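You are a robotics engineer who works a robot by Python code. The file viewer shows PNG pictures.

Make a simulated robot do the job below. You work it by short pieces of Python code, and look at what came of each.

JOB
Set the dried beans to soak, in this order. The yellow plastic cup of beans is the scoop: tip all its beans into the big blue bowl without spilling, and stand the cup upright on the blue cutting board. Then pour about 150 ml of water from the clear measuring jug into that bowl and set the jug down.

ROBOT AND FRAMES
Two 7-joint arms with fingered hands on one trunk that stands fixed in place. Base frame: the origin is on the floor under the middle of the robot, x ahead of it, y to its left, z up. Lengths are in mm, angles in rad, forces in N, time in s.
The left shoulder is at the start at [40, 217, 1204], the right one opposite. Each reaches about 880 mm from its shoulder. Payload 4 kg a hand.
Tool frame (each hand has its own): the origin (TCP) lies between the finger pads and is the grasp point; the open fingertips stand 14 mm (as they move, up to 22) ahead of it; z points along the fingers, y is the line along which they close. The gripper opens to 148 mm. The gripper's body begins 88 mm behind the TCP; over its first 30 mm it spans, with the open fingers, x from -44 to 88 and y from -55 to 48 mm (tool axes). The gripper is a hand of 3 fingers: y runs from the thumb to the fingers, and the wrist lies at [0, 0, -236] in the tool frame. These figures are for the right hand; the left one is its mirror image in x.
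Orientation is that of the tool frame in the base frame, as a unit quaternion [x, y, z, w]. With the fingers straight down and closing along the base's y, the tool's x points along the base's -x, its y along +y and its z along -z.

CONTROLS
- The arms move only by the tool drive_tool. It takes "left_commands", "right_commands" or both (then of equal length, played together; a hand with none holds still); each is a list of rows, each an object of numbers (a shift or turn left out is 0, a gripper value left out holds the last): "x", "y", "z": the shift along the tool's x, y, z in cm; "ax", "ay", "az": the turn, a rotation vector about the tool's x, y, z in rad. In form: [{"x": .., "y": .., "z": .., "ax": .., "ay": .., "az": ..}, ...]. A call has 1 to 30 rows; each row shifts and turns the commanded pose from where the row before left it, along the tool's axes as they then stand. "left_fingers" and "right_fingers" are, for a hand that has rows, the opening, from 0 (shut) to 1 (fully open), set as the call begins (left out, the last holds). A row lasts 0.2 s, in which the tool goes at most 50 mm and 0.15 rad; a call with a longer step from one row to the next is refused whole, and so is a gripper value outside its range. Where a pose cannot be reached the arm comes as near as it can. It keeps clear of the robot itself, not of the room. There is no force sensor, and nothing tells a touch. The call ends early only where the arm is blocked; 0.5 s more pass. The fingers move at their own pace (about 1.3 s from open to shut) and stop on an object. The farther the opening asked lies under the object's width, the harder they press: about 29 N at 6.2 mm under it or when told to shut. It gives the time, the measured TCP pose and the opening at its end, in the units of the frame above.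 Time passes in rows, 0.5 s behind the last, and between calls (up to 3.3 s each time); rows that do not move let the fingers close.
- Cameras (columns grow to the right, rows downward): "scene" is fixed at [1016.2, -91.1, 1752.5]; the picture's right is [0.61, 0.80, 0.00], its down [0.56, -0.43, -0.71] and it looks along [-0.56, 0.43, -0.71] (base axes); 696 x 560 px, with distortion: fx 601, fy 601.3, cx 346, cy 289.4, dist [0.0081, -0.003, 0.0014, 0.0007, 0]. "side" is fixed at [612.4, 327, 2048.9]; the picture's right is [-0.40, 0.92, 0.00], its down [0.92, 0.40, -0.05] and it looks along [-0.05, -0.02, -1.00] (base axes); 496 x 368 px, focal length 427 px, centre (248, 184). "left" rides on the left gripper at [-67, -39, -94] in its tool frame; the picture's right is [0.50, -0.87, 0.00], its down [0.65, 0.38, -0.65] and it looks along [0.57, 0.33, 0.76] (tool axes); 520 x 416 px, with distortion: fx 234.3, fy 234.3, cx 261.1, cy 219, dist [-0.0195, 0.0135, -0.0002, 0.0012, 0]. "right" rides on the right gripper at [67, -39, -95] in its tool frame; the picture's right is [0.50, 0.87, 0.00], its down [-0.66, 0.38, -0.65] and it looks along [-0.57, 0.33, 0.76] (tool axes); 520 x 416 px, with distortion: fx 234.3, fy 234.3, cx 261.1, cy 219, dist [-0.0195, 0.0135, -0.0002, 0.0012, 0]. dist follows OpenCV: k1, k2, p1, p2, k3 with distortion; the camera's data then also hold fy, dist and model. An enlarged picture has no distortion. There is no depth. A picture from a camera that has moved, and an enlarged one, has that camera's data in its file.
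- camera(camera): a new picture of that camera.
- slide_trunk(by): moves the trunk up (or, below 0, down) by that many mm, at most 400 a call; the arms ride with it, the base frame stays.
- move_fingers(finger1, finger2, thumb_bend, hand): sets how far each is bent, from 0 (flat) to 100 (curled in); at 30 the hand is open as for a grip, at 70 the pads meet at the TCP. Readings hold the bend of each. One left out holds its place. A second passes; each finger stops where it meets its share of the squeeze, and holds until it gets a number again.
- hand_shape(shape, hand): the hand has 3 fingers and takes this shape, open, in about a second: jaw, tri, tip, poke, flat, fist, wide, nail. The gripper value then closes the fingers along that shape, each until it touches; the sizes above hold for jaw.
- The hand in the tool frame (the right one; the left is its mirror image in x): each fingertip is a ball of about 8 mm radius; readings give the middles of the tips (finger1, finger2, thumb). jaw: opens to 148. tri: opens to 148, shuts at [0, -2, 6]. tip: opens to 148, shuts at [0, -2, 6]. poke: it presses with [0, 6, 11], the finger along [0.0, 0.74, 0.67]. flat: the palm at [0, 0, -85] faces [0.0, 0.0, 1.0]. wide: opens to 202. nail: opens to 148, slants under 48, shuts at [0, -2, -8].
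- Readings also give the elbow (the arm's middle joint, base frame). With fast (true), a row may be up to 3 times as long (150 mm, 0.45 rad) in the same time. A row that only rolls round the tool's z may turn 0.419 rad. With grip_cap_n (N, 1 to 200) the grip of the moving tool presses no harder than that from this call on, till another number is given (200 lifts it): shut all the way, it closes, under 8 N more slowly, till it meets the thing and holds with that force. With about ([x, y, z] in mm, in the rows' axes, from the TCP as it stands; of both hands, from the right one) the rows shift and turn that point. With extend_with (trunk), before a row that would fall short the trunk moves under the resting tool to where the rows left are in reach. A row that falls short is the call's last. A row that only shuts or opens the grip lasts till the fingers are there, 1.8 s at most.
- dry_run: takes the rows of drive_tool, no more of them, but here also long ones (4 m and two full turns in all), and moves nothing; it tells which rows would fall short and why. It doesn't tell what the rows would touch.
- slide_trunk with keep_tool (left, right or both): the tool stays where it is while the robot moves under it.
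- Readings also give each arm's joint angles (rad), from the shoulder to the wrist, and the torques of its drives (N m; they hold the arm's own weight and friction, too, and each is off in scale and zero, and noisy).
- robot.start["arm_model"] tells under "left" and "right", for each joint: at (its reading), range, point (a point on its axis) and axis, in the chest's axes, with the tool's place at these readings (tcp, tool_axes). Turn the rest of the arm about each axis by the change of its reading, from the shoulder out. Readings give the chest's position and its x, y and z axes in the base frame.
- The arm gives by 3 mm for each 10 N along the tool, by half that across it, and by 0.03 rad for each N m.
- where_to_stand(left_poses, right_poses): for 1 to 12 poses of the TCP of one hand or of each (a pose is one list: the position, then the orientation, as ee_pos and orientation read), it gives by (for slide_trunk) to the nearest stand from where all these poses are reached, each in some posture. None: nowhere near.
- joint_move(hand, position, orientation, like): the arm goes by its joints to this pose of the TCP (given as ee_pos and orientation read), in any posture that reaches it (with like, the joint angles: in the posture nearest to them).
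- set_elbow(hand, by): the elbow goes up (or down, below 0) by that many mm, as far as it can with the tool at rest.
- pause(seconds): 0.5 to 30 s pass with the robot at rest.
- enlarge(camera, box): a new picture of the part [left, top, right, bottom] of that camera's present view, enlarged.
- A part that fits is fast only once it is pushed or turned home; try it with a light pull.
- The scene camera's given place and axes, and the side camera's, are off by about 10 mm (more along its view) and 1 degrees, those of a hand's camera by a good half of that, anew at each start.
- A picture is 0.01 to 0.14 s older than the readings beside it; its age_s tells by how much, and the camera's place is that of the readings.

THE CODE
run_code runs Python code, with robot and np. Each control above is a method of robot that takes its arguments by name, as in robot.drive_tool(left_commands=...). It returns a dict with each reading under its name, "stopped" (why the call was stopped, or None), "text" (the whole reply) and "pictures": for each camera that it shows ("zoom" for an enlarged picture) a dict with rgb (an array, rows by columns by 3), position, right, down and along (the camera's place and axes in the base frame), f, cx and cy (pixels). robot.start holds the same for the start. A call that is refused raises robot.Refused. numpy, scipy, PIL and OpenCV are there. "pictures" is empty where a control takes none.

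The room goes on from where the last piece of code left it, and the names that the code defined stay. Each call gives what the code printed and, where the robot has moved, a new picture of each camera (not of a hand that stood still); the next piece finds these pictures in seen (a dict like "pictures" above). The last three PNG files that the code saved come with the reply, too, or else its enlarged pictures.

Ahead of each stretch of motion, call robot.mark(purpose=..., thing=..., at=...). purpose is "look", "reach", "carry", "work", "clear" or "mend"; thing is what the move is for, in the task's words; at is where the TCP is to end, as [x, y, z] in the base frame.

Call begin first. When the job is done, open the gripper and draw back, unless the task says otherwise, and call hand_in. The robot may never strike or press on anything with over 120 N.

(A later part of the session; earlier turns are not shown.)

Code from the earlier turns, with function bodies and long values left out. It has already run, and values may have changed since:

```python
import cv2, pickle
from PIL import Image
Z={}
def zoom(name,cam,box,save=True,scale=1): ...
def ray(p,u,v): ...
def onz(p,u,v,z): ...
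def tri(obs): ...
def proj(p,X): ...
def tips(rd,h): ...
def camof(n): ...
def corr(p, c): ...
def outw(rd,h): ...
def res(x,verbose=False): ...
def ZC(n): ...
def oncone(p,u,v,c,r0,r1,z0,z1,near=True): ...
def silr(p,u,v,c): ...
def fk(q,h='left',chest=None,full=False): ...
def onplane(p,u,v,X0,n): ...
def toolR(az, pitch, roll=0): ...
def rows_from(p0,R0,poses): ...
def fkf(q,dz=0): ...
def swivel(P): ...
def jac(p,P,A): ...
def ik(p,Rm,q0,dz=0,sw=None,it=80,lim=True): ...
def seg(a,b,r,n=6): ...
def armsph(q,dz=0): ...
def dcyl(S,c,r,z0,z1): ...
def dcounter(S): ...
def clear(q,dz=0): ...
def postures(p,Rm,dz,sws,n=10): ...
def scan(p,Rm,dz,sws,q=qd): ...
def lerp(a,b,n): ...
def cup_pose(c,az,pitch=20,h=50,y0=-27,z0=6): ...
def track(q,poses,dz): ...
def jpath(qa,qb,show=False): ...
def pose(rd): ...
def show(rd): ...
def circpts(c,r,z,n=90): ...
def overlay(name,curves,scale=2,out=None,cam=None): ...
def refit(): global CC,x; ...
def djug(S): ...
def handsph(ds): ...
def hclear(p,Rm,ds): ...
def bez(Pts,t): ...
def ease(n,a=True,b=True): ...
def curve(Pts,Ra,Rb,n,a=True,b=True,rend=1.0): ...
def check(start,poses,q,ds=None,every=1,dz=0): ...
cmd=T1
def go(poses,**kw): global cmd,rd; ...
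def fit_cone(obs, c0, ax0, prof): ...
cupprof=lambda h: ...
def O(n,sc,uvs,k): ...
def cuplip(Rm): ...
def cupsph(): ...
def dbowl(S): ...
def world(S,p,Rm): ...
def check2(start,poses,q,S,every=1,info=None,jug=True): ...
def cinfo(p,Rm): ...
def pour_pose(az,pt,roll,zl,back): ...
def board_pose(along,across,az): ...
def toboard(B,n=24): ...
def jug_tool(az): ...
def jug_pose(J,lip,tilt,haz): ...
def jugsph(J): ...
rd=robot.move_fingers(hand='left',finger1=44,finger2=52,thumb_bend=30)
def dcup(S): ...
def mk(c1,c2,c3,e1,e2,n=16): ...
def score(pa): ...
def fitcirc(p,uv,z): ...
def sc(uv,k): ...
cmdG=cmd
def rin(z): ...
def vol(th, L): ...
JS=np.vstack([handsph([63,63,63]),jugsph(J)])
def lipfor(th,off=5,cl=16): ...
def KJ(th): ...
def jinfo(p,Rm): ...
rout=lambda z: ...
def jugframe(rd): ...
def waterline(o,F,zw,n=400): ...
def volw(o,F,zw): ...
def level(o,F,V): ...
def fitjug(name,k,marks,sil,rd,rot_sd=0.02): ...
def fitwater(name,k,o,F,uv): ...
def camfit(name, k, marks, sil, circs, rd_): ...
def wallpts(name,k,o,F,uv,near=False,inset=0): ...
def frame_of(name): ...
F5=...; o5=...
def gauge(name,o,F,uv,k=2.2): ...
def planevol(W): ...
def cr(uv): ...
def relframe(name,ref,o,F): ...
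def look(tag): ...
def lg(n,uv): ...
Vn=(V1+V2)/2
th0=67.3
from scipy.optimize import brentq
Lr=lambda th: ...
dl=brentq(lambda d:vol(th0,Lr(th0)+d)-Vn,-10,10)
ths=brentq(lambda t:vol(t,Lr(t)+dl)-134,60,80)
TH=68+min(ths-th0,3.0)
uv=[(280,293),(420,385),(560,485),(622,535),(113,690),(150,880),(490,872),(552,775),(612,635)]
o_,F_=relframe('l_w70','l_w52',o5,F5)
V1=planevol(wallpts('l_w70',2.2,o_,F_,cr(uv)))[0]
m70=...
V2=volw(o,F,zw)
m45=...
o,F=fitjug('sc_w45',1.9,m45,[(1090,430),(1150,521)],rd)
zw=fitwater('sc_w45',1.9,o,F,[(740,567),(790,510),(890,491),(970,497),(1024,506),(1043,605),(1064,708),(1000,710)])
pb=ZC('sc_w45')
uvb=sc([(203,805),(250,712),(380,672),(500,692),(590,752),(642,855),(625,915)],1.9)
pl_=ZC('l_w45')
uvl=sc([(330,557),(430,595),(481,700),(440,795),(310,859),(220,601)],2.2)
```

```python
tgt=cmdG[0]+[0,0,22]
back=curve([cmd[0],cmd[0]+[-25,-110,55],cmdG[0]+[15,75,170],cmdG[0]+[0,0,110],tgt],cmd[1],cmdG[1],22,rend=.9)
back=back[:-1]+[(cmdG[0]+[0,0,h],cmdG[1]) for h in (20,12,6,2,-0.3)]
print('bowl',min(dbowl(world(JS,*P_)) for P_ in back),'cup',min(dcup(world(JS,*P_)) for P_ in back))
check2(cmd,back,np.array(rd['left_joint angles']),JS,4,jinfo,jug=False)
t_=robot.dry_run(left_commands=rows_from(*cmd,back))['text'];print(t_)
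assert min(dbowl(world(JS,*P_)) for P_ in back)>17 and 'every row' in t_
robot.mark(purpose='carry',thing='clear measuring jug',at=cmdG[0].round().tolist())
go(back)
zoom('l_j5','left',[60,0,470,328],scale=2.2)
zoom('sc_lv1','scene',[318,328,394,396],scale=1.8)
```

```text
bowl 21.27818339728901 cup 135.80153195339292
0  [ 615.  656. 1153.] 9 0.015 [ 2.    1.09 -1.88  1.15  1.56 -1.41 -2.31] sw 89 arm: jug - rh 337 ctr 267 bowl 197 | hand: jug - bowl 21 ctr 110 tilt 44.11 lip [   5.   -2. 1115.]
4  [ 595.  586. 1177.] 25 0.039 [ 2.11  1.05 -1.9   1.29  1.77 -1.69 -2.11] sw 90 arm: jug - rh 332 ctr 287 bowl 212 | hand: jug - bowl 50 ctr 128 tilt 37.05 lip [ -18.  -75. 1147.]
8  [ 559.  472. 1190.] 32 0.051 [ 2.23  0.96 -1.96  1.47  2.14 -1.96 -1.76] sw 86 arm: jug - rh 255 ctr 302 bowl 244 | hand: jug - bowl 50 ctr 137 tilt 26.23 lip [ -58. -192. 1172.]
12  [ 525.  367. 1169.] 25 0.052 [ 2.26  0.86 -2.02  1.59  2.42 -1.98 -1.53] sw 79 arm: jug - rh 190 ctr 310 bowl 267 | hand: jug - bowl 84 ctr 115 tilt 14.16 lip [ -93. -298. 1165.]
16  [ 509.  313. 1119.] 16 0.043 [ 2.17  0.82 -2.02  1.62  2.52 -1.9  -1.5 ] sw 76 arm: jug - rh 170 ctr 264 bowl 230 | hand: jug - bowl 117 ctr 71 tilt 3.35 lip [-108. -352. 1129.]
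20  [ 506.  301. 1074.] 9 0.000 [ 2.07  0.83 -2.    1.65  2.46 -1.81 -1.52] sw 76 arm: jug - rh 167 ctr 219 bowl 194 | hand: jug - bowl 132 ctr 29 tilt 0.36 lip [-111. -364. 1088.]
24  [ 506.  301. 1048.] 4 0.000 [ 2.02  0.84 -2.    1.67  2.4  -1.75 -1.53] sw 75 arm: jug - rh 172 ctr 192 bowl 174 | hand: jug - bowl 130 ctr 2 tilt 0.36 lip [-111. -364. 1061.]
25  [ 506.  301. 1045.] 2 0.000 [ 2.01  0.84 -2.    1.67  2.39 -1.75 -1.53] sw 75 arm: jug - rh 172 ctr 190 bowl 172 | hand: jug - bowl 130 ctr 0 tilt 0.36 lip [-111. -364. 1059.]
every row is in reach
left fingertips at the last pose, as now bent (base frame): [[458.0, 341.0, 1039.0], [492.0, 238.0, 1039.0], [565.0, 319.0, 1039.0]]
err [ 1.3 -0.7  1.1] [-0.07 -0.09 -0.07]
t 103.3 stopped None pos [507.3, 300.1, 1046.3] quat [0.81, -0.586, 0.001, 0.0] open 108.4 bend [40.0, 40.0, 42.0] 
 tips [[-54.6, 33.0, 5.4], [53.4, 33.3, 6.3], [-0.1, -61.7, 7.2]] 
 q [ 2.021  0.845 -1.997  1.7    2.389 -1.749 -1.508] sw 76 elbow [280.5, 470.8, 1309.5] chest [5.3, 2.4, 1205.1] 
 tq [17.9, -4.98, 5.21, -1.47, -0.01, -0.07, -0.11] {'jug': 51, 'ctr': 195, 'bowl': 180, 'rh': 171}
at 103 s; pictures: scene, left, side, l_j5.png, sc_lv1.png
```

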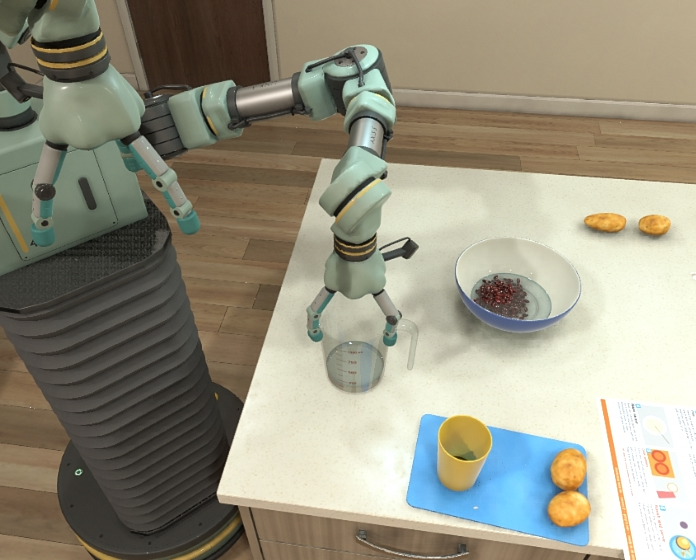

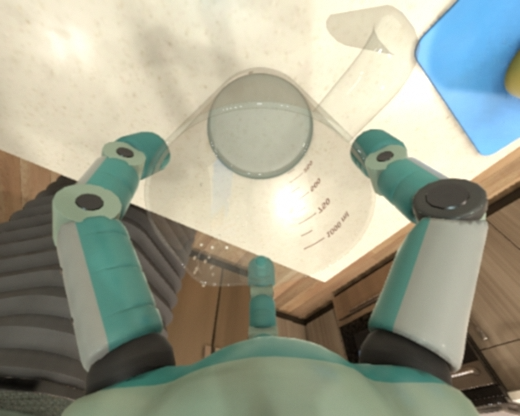

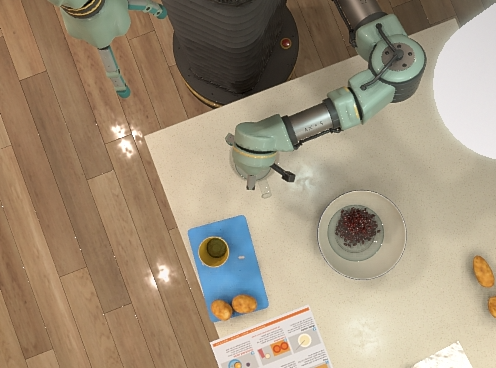

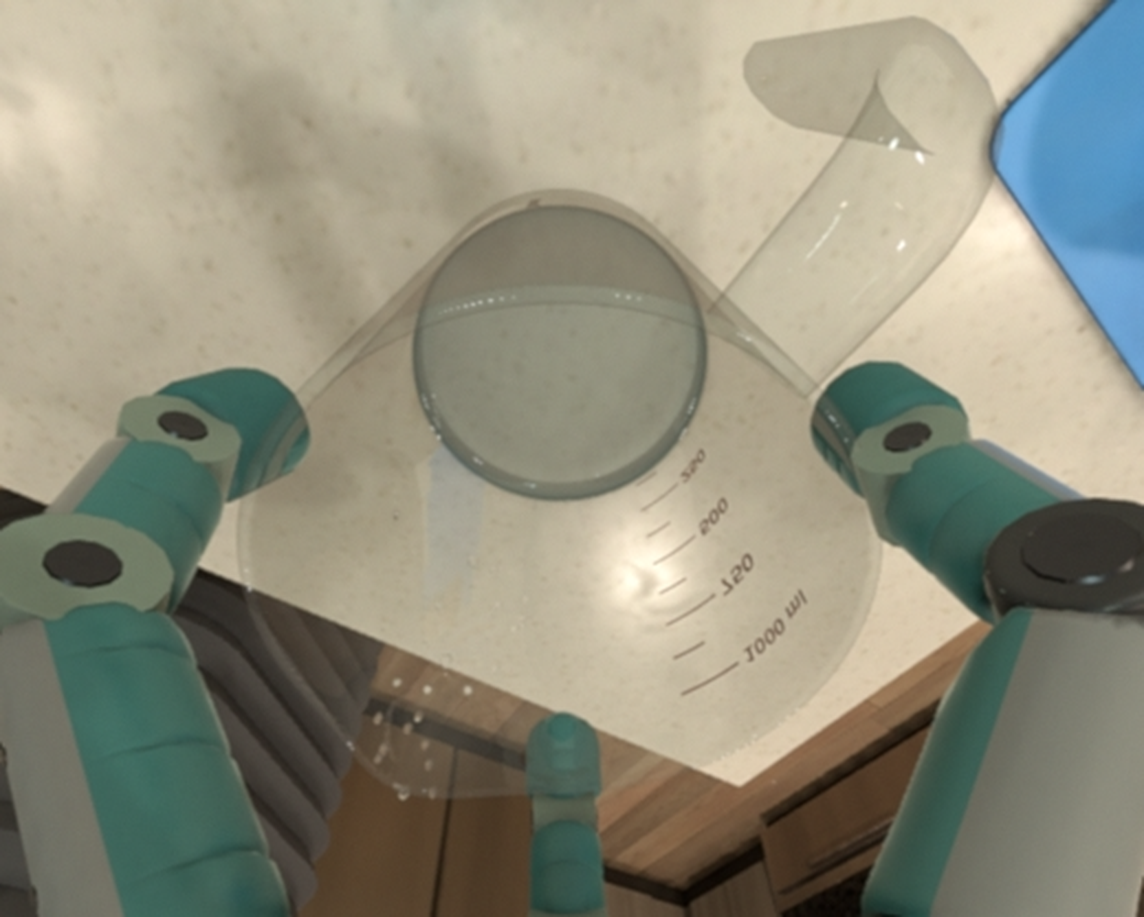

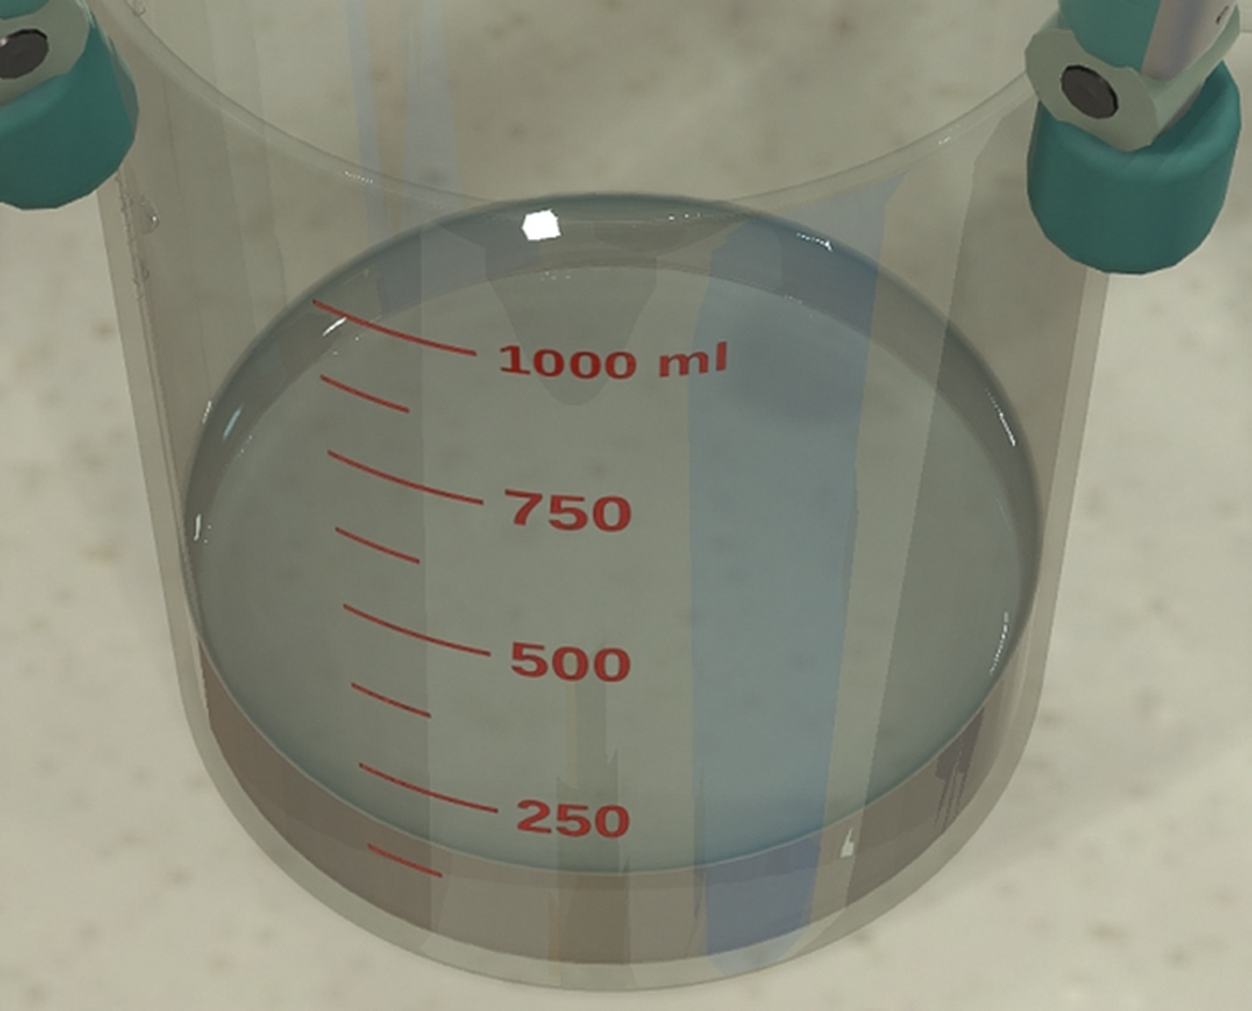

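```python
go([(cmd[0]+[0,0,-1.6],cmd[1])])
zoom('sc_lv2','scene',[318,328,394,396],scale=1.8)
def edge_v(name,u,v0,v1,k=1.8,w=4):
    im=Z[name]['rgb'].astype(float);col=im[int(v0/k):int(v1/k),int(u/k)-w:int(u/k)+w+1].mean(1);g=np.abs(np.diff(col,axis=0)).sum(1);i=g.argmax();return (int(v0/k)+i+1)*k
for n,u,a,b_ in [('sc_lv0',660,750,790),('sc_lv0',660,45,90),('sc_lv0',660,950,978),('sc_lv0',660,980,1005),('sc_lv2',645,850,885),('sc_lv2',645,175,205),('sc_lv2',645,950,978),('sc_lv2',645,980,1005)]: print(n,u,edge_v(n,u,a,b_))
```

```text
err [ 1.2 -0.4  2.6] [-0.16 -0.03 -0.07]
t 104.2 stopped None pos [507.2, 300.4, 1046.2] quat [0.81, -0.586, 0.001, 0.001] open 108.3 bend [40.0, 40.0, 42.0] 
 tips [[-54.6, 33.0, 5.4], [53.4, 33.3, 6.3], [-0.1, -61.7, 7.2]] 
 q [ 2.019  0.846 -1.997  1.698  2.389 -1.749 -1.51 ] sw 76 elbow [286.1, 471.4, 1306.7] chest [4.9, 1.1, 1203.1] 
 tq [15.83, -4.49, 4.45, -1.64, -0.07, -0.52, -0.24] {'jug': 48, 'ctr': 193, 'bowl': 178, 'rh': 171}
sc_lv0 660 770.4
sc_lv0 660 68.4
sc_lv0 660 966.6
sc_lv0 660 993.6
sc_lv2 645 871.2
sc_lv2 645 192.6
sc_lv2 645 963.0
sc_lv2 645 990.0
at 104 s; pictures: scene, side, sc_lv2.png
```

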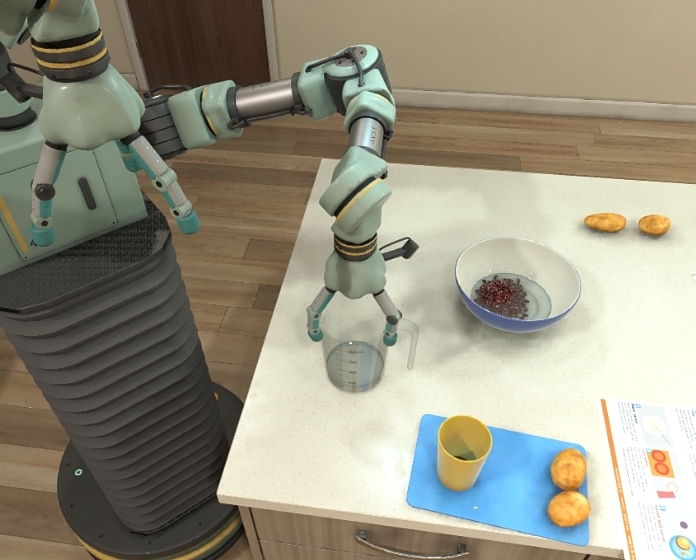

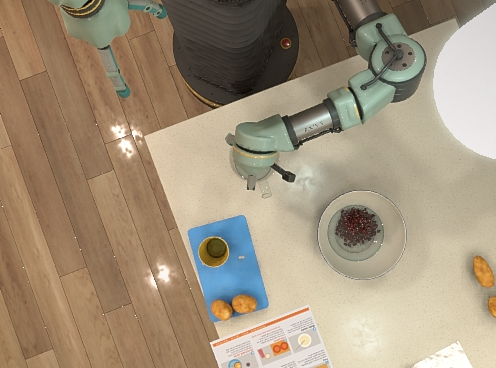

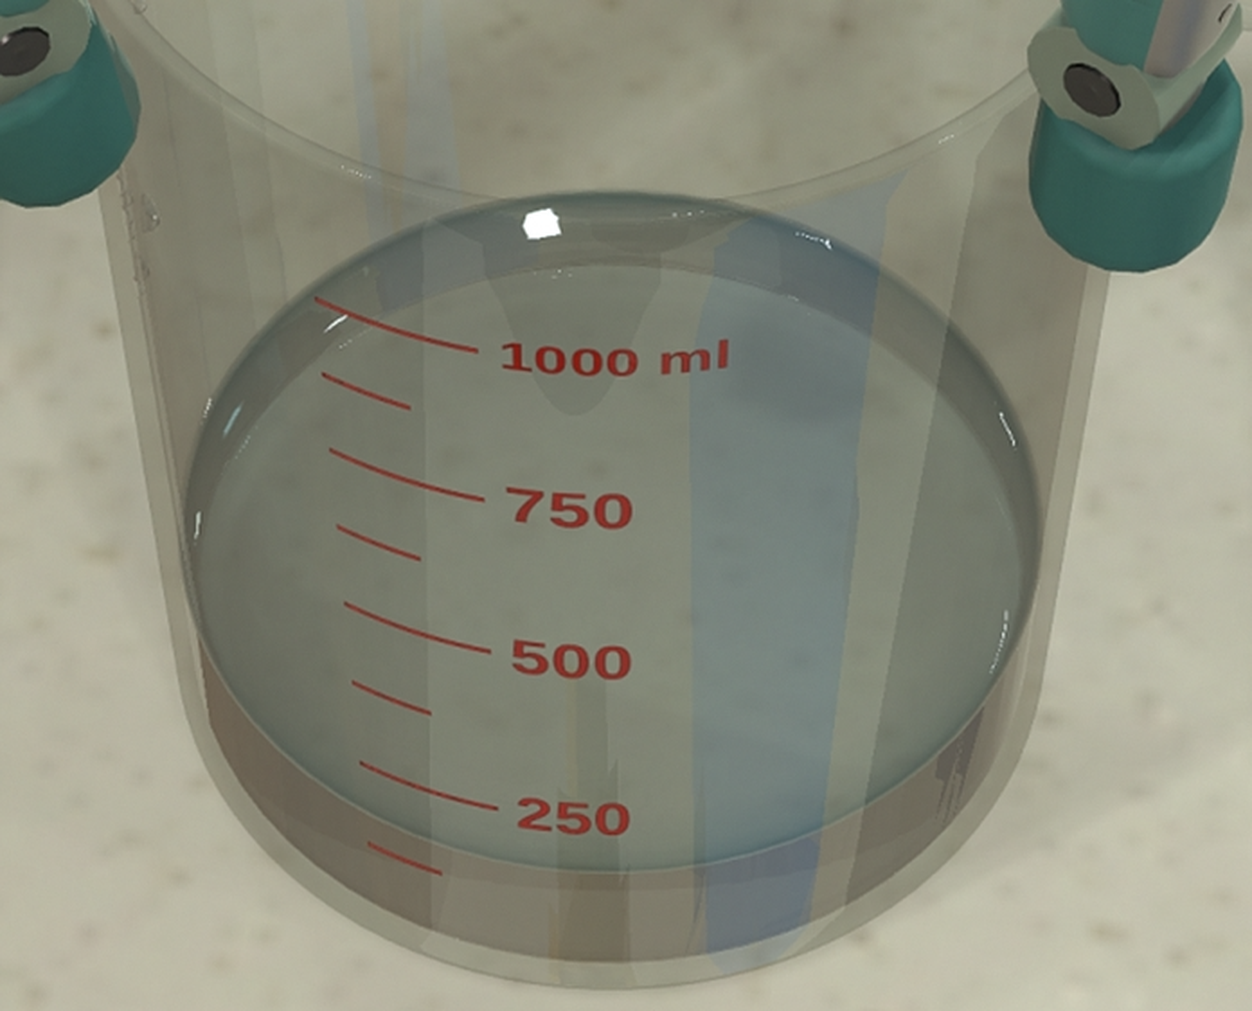

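```python
END=(cmd[0]+[-45,15,150],cmd[1])
robot.mark(purpose='clear',thing='clear measuring jug',at=END[0].round().tolist())
go([cmd],left_fingers=1.0)
assert rd['left_opening']>140
go(curve([cmd[0],cmd[0]+[0,0,70],cmd[0]+[-5,2,120],END[0]],cmd[1],cmd[1],8))
zoom('sc_end','scene',[260,220,620,550],scale=1.8)
zoom('sd_end','side',[140,110,430,330],scale=2.4)
zoom('sc_lv3','scene',[318,328,394,396],scale=1.8)
```

```text
err [ 1.2 -1.3  0.4] [-0.16 -0.03 -0.07]
t 105.5 stopped None pos [507.2, 299.5, 1044.0] quat [0.81, -0.586, 0.001, 0.001] open 147.4 bend [30.0, 30.0, 30.0] 
 tips [[-71.5, 40.9, 6.2], [70.4, 41.7, 6.3], [0.4, -82.8, 6.0]] 
 q [ 2.016  0.845 -1.997  1.7    2.386 -1.747 -1.508] sw 76 elbow [284.1, 472.5, 1306.3] chest [4.8, 1.5, 1203.1] 
 tq [17.16, -5.62, 4.92, -1.52, 0.01, -0.01, -0.24] {'jug': 47, 'ctr': 191, 'bowl': 177, 'rh': 171}
err [-0.1 -3.   1.2] [-0.23 -0.12 -0.07]
t 107.7 stopped None pos [460.9, 312.8, 1194.8] quat [0.81, -0.586, 0.002, 0.001] open 148.0 bend [30.0, 30.0, 30.0] 
 tips [[-71.5, 40.9, 6.2], [70.4, 41.7, 6.3], [0.4, -82.8, 6.0]] 
 q [ 2.389  0.84  -2.065  1.653  2.794 -2.072 -1.414] sw 77 elbow [233.1, 470.9, 1389.6] chest [4.6, 2.2, 1204.5] 
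 tq [15.06, -9.49, 3.96, -2.51, 0.11, -0.17, -0.11] {'jug': 199, 'ctr': 324, 'bowl': 306, 'rh': 175}
at 108 s; pictures: scene, left, side, sc_end.png, sd_end.png, sc_lv3.png
```

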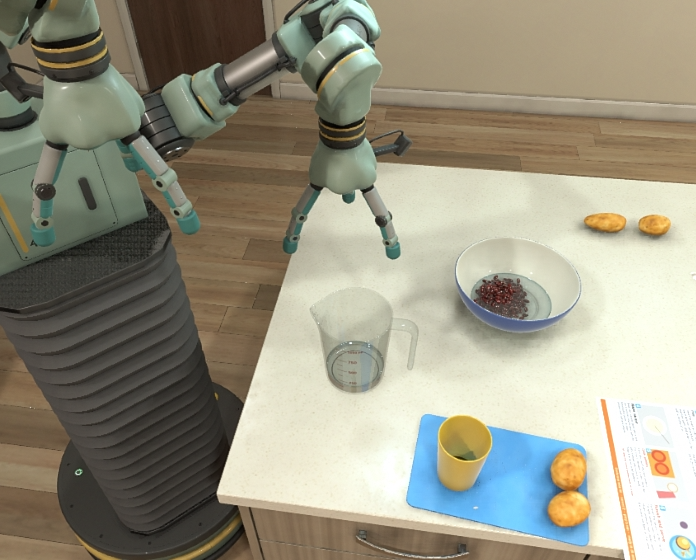

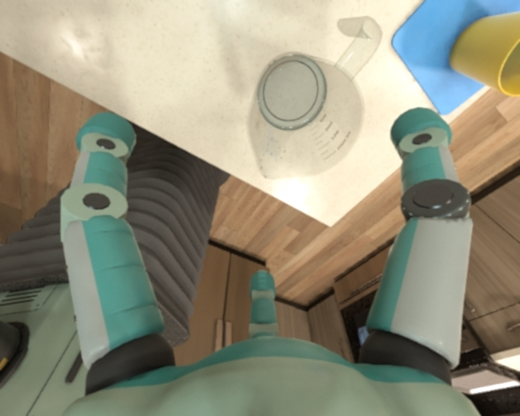

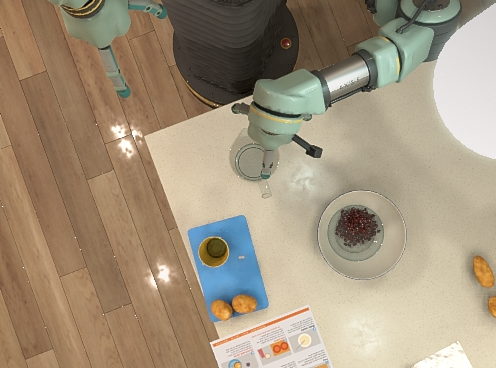

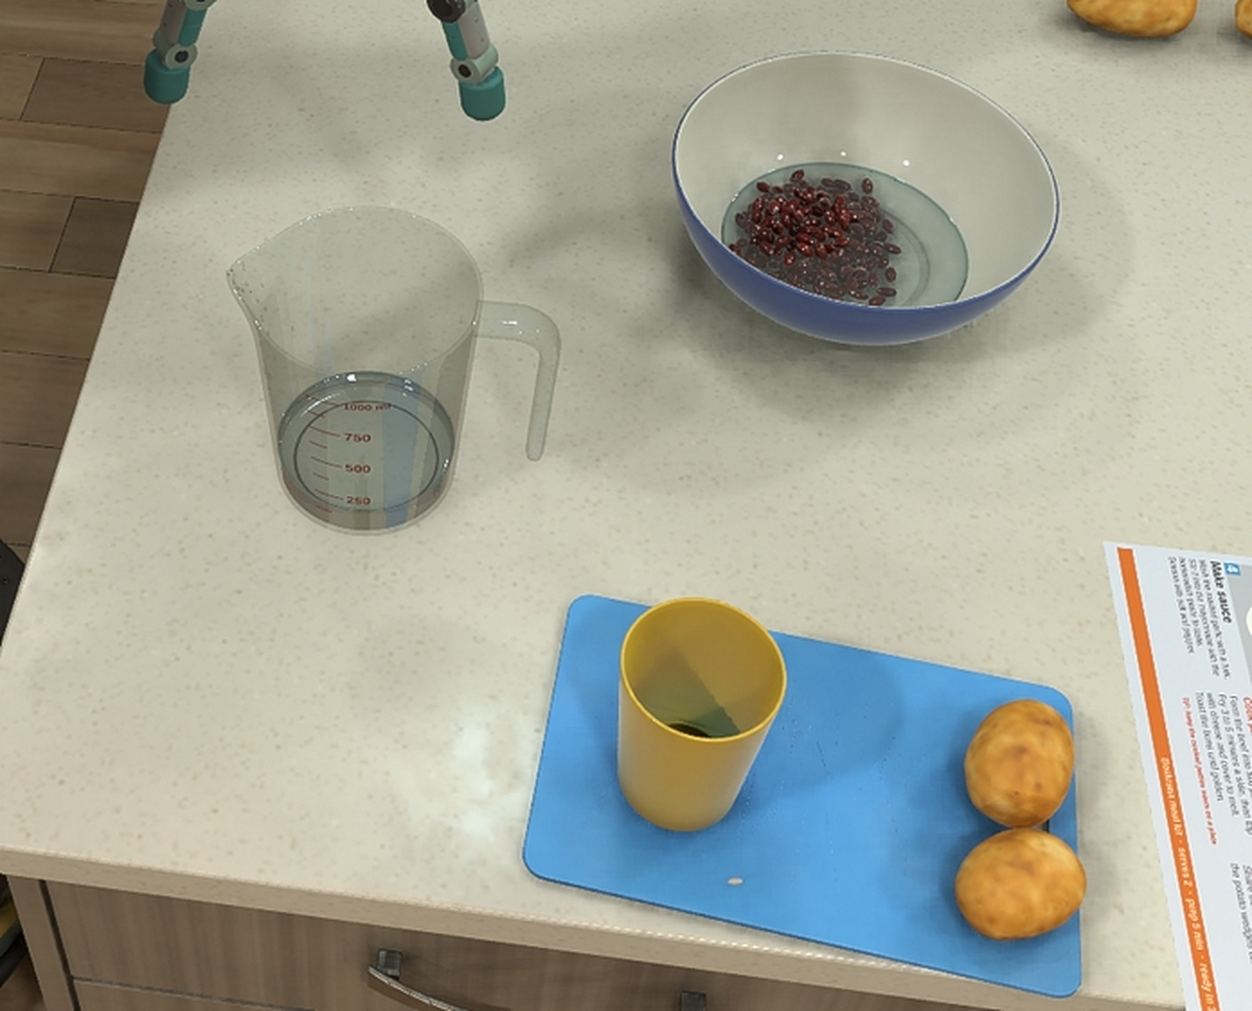

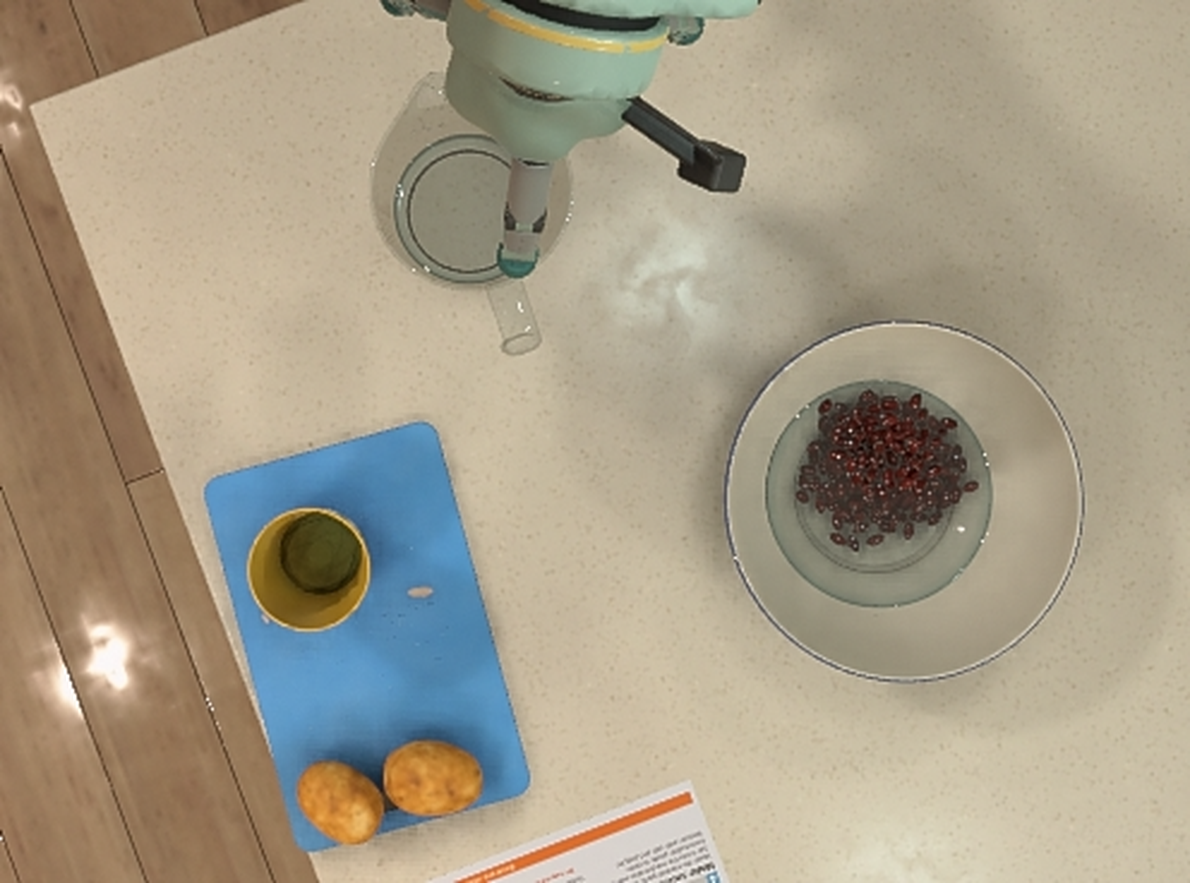

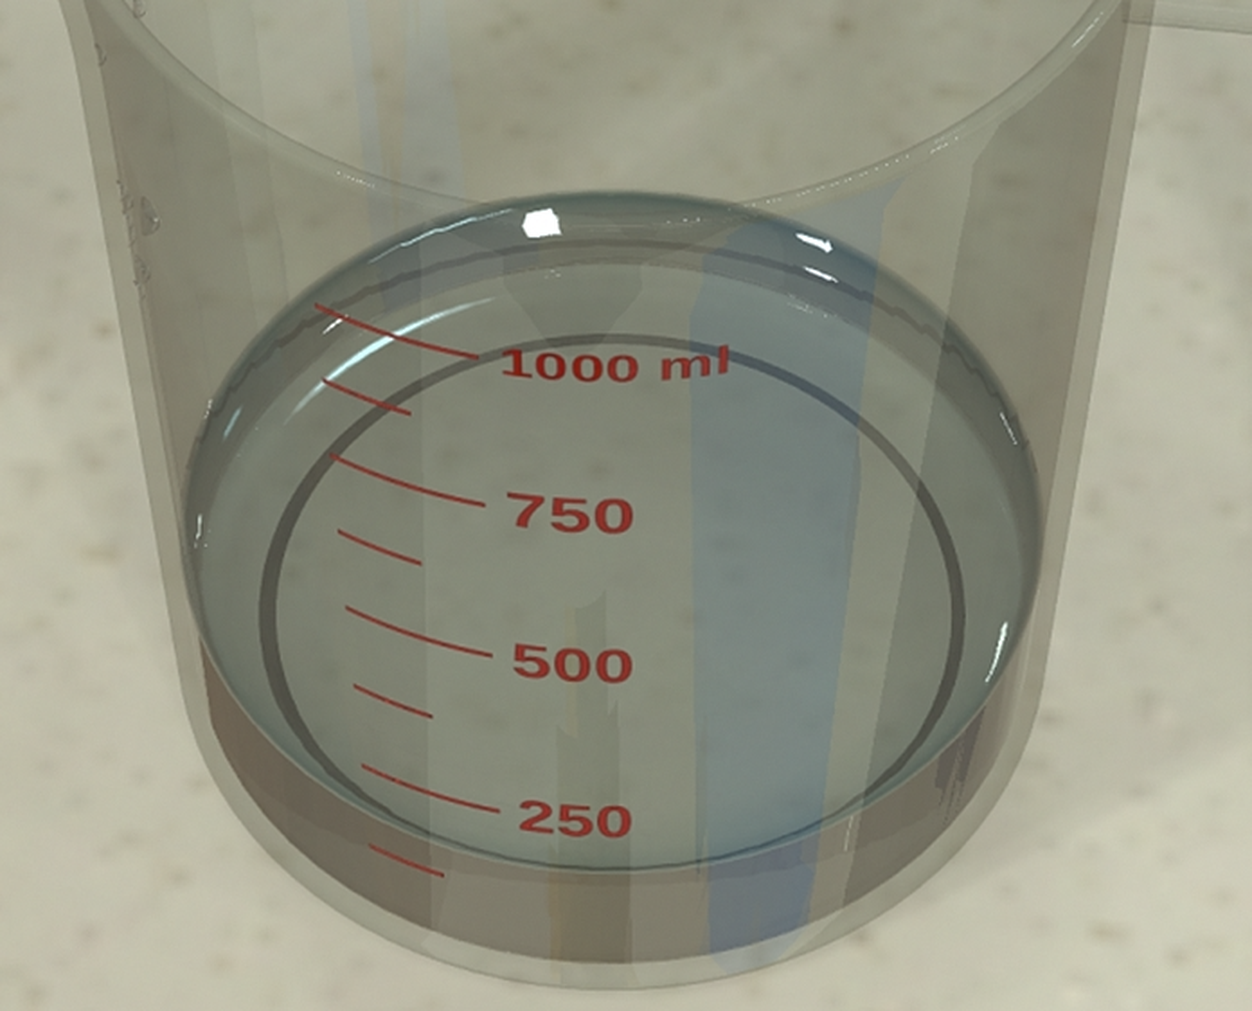

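Request:
hand_in()

```text
Handed in.
```

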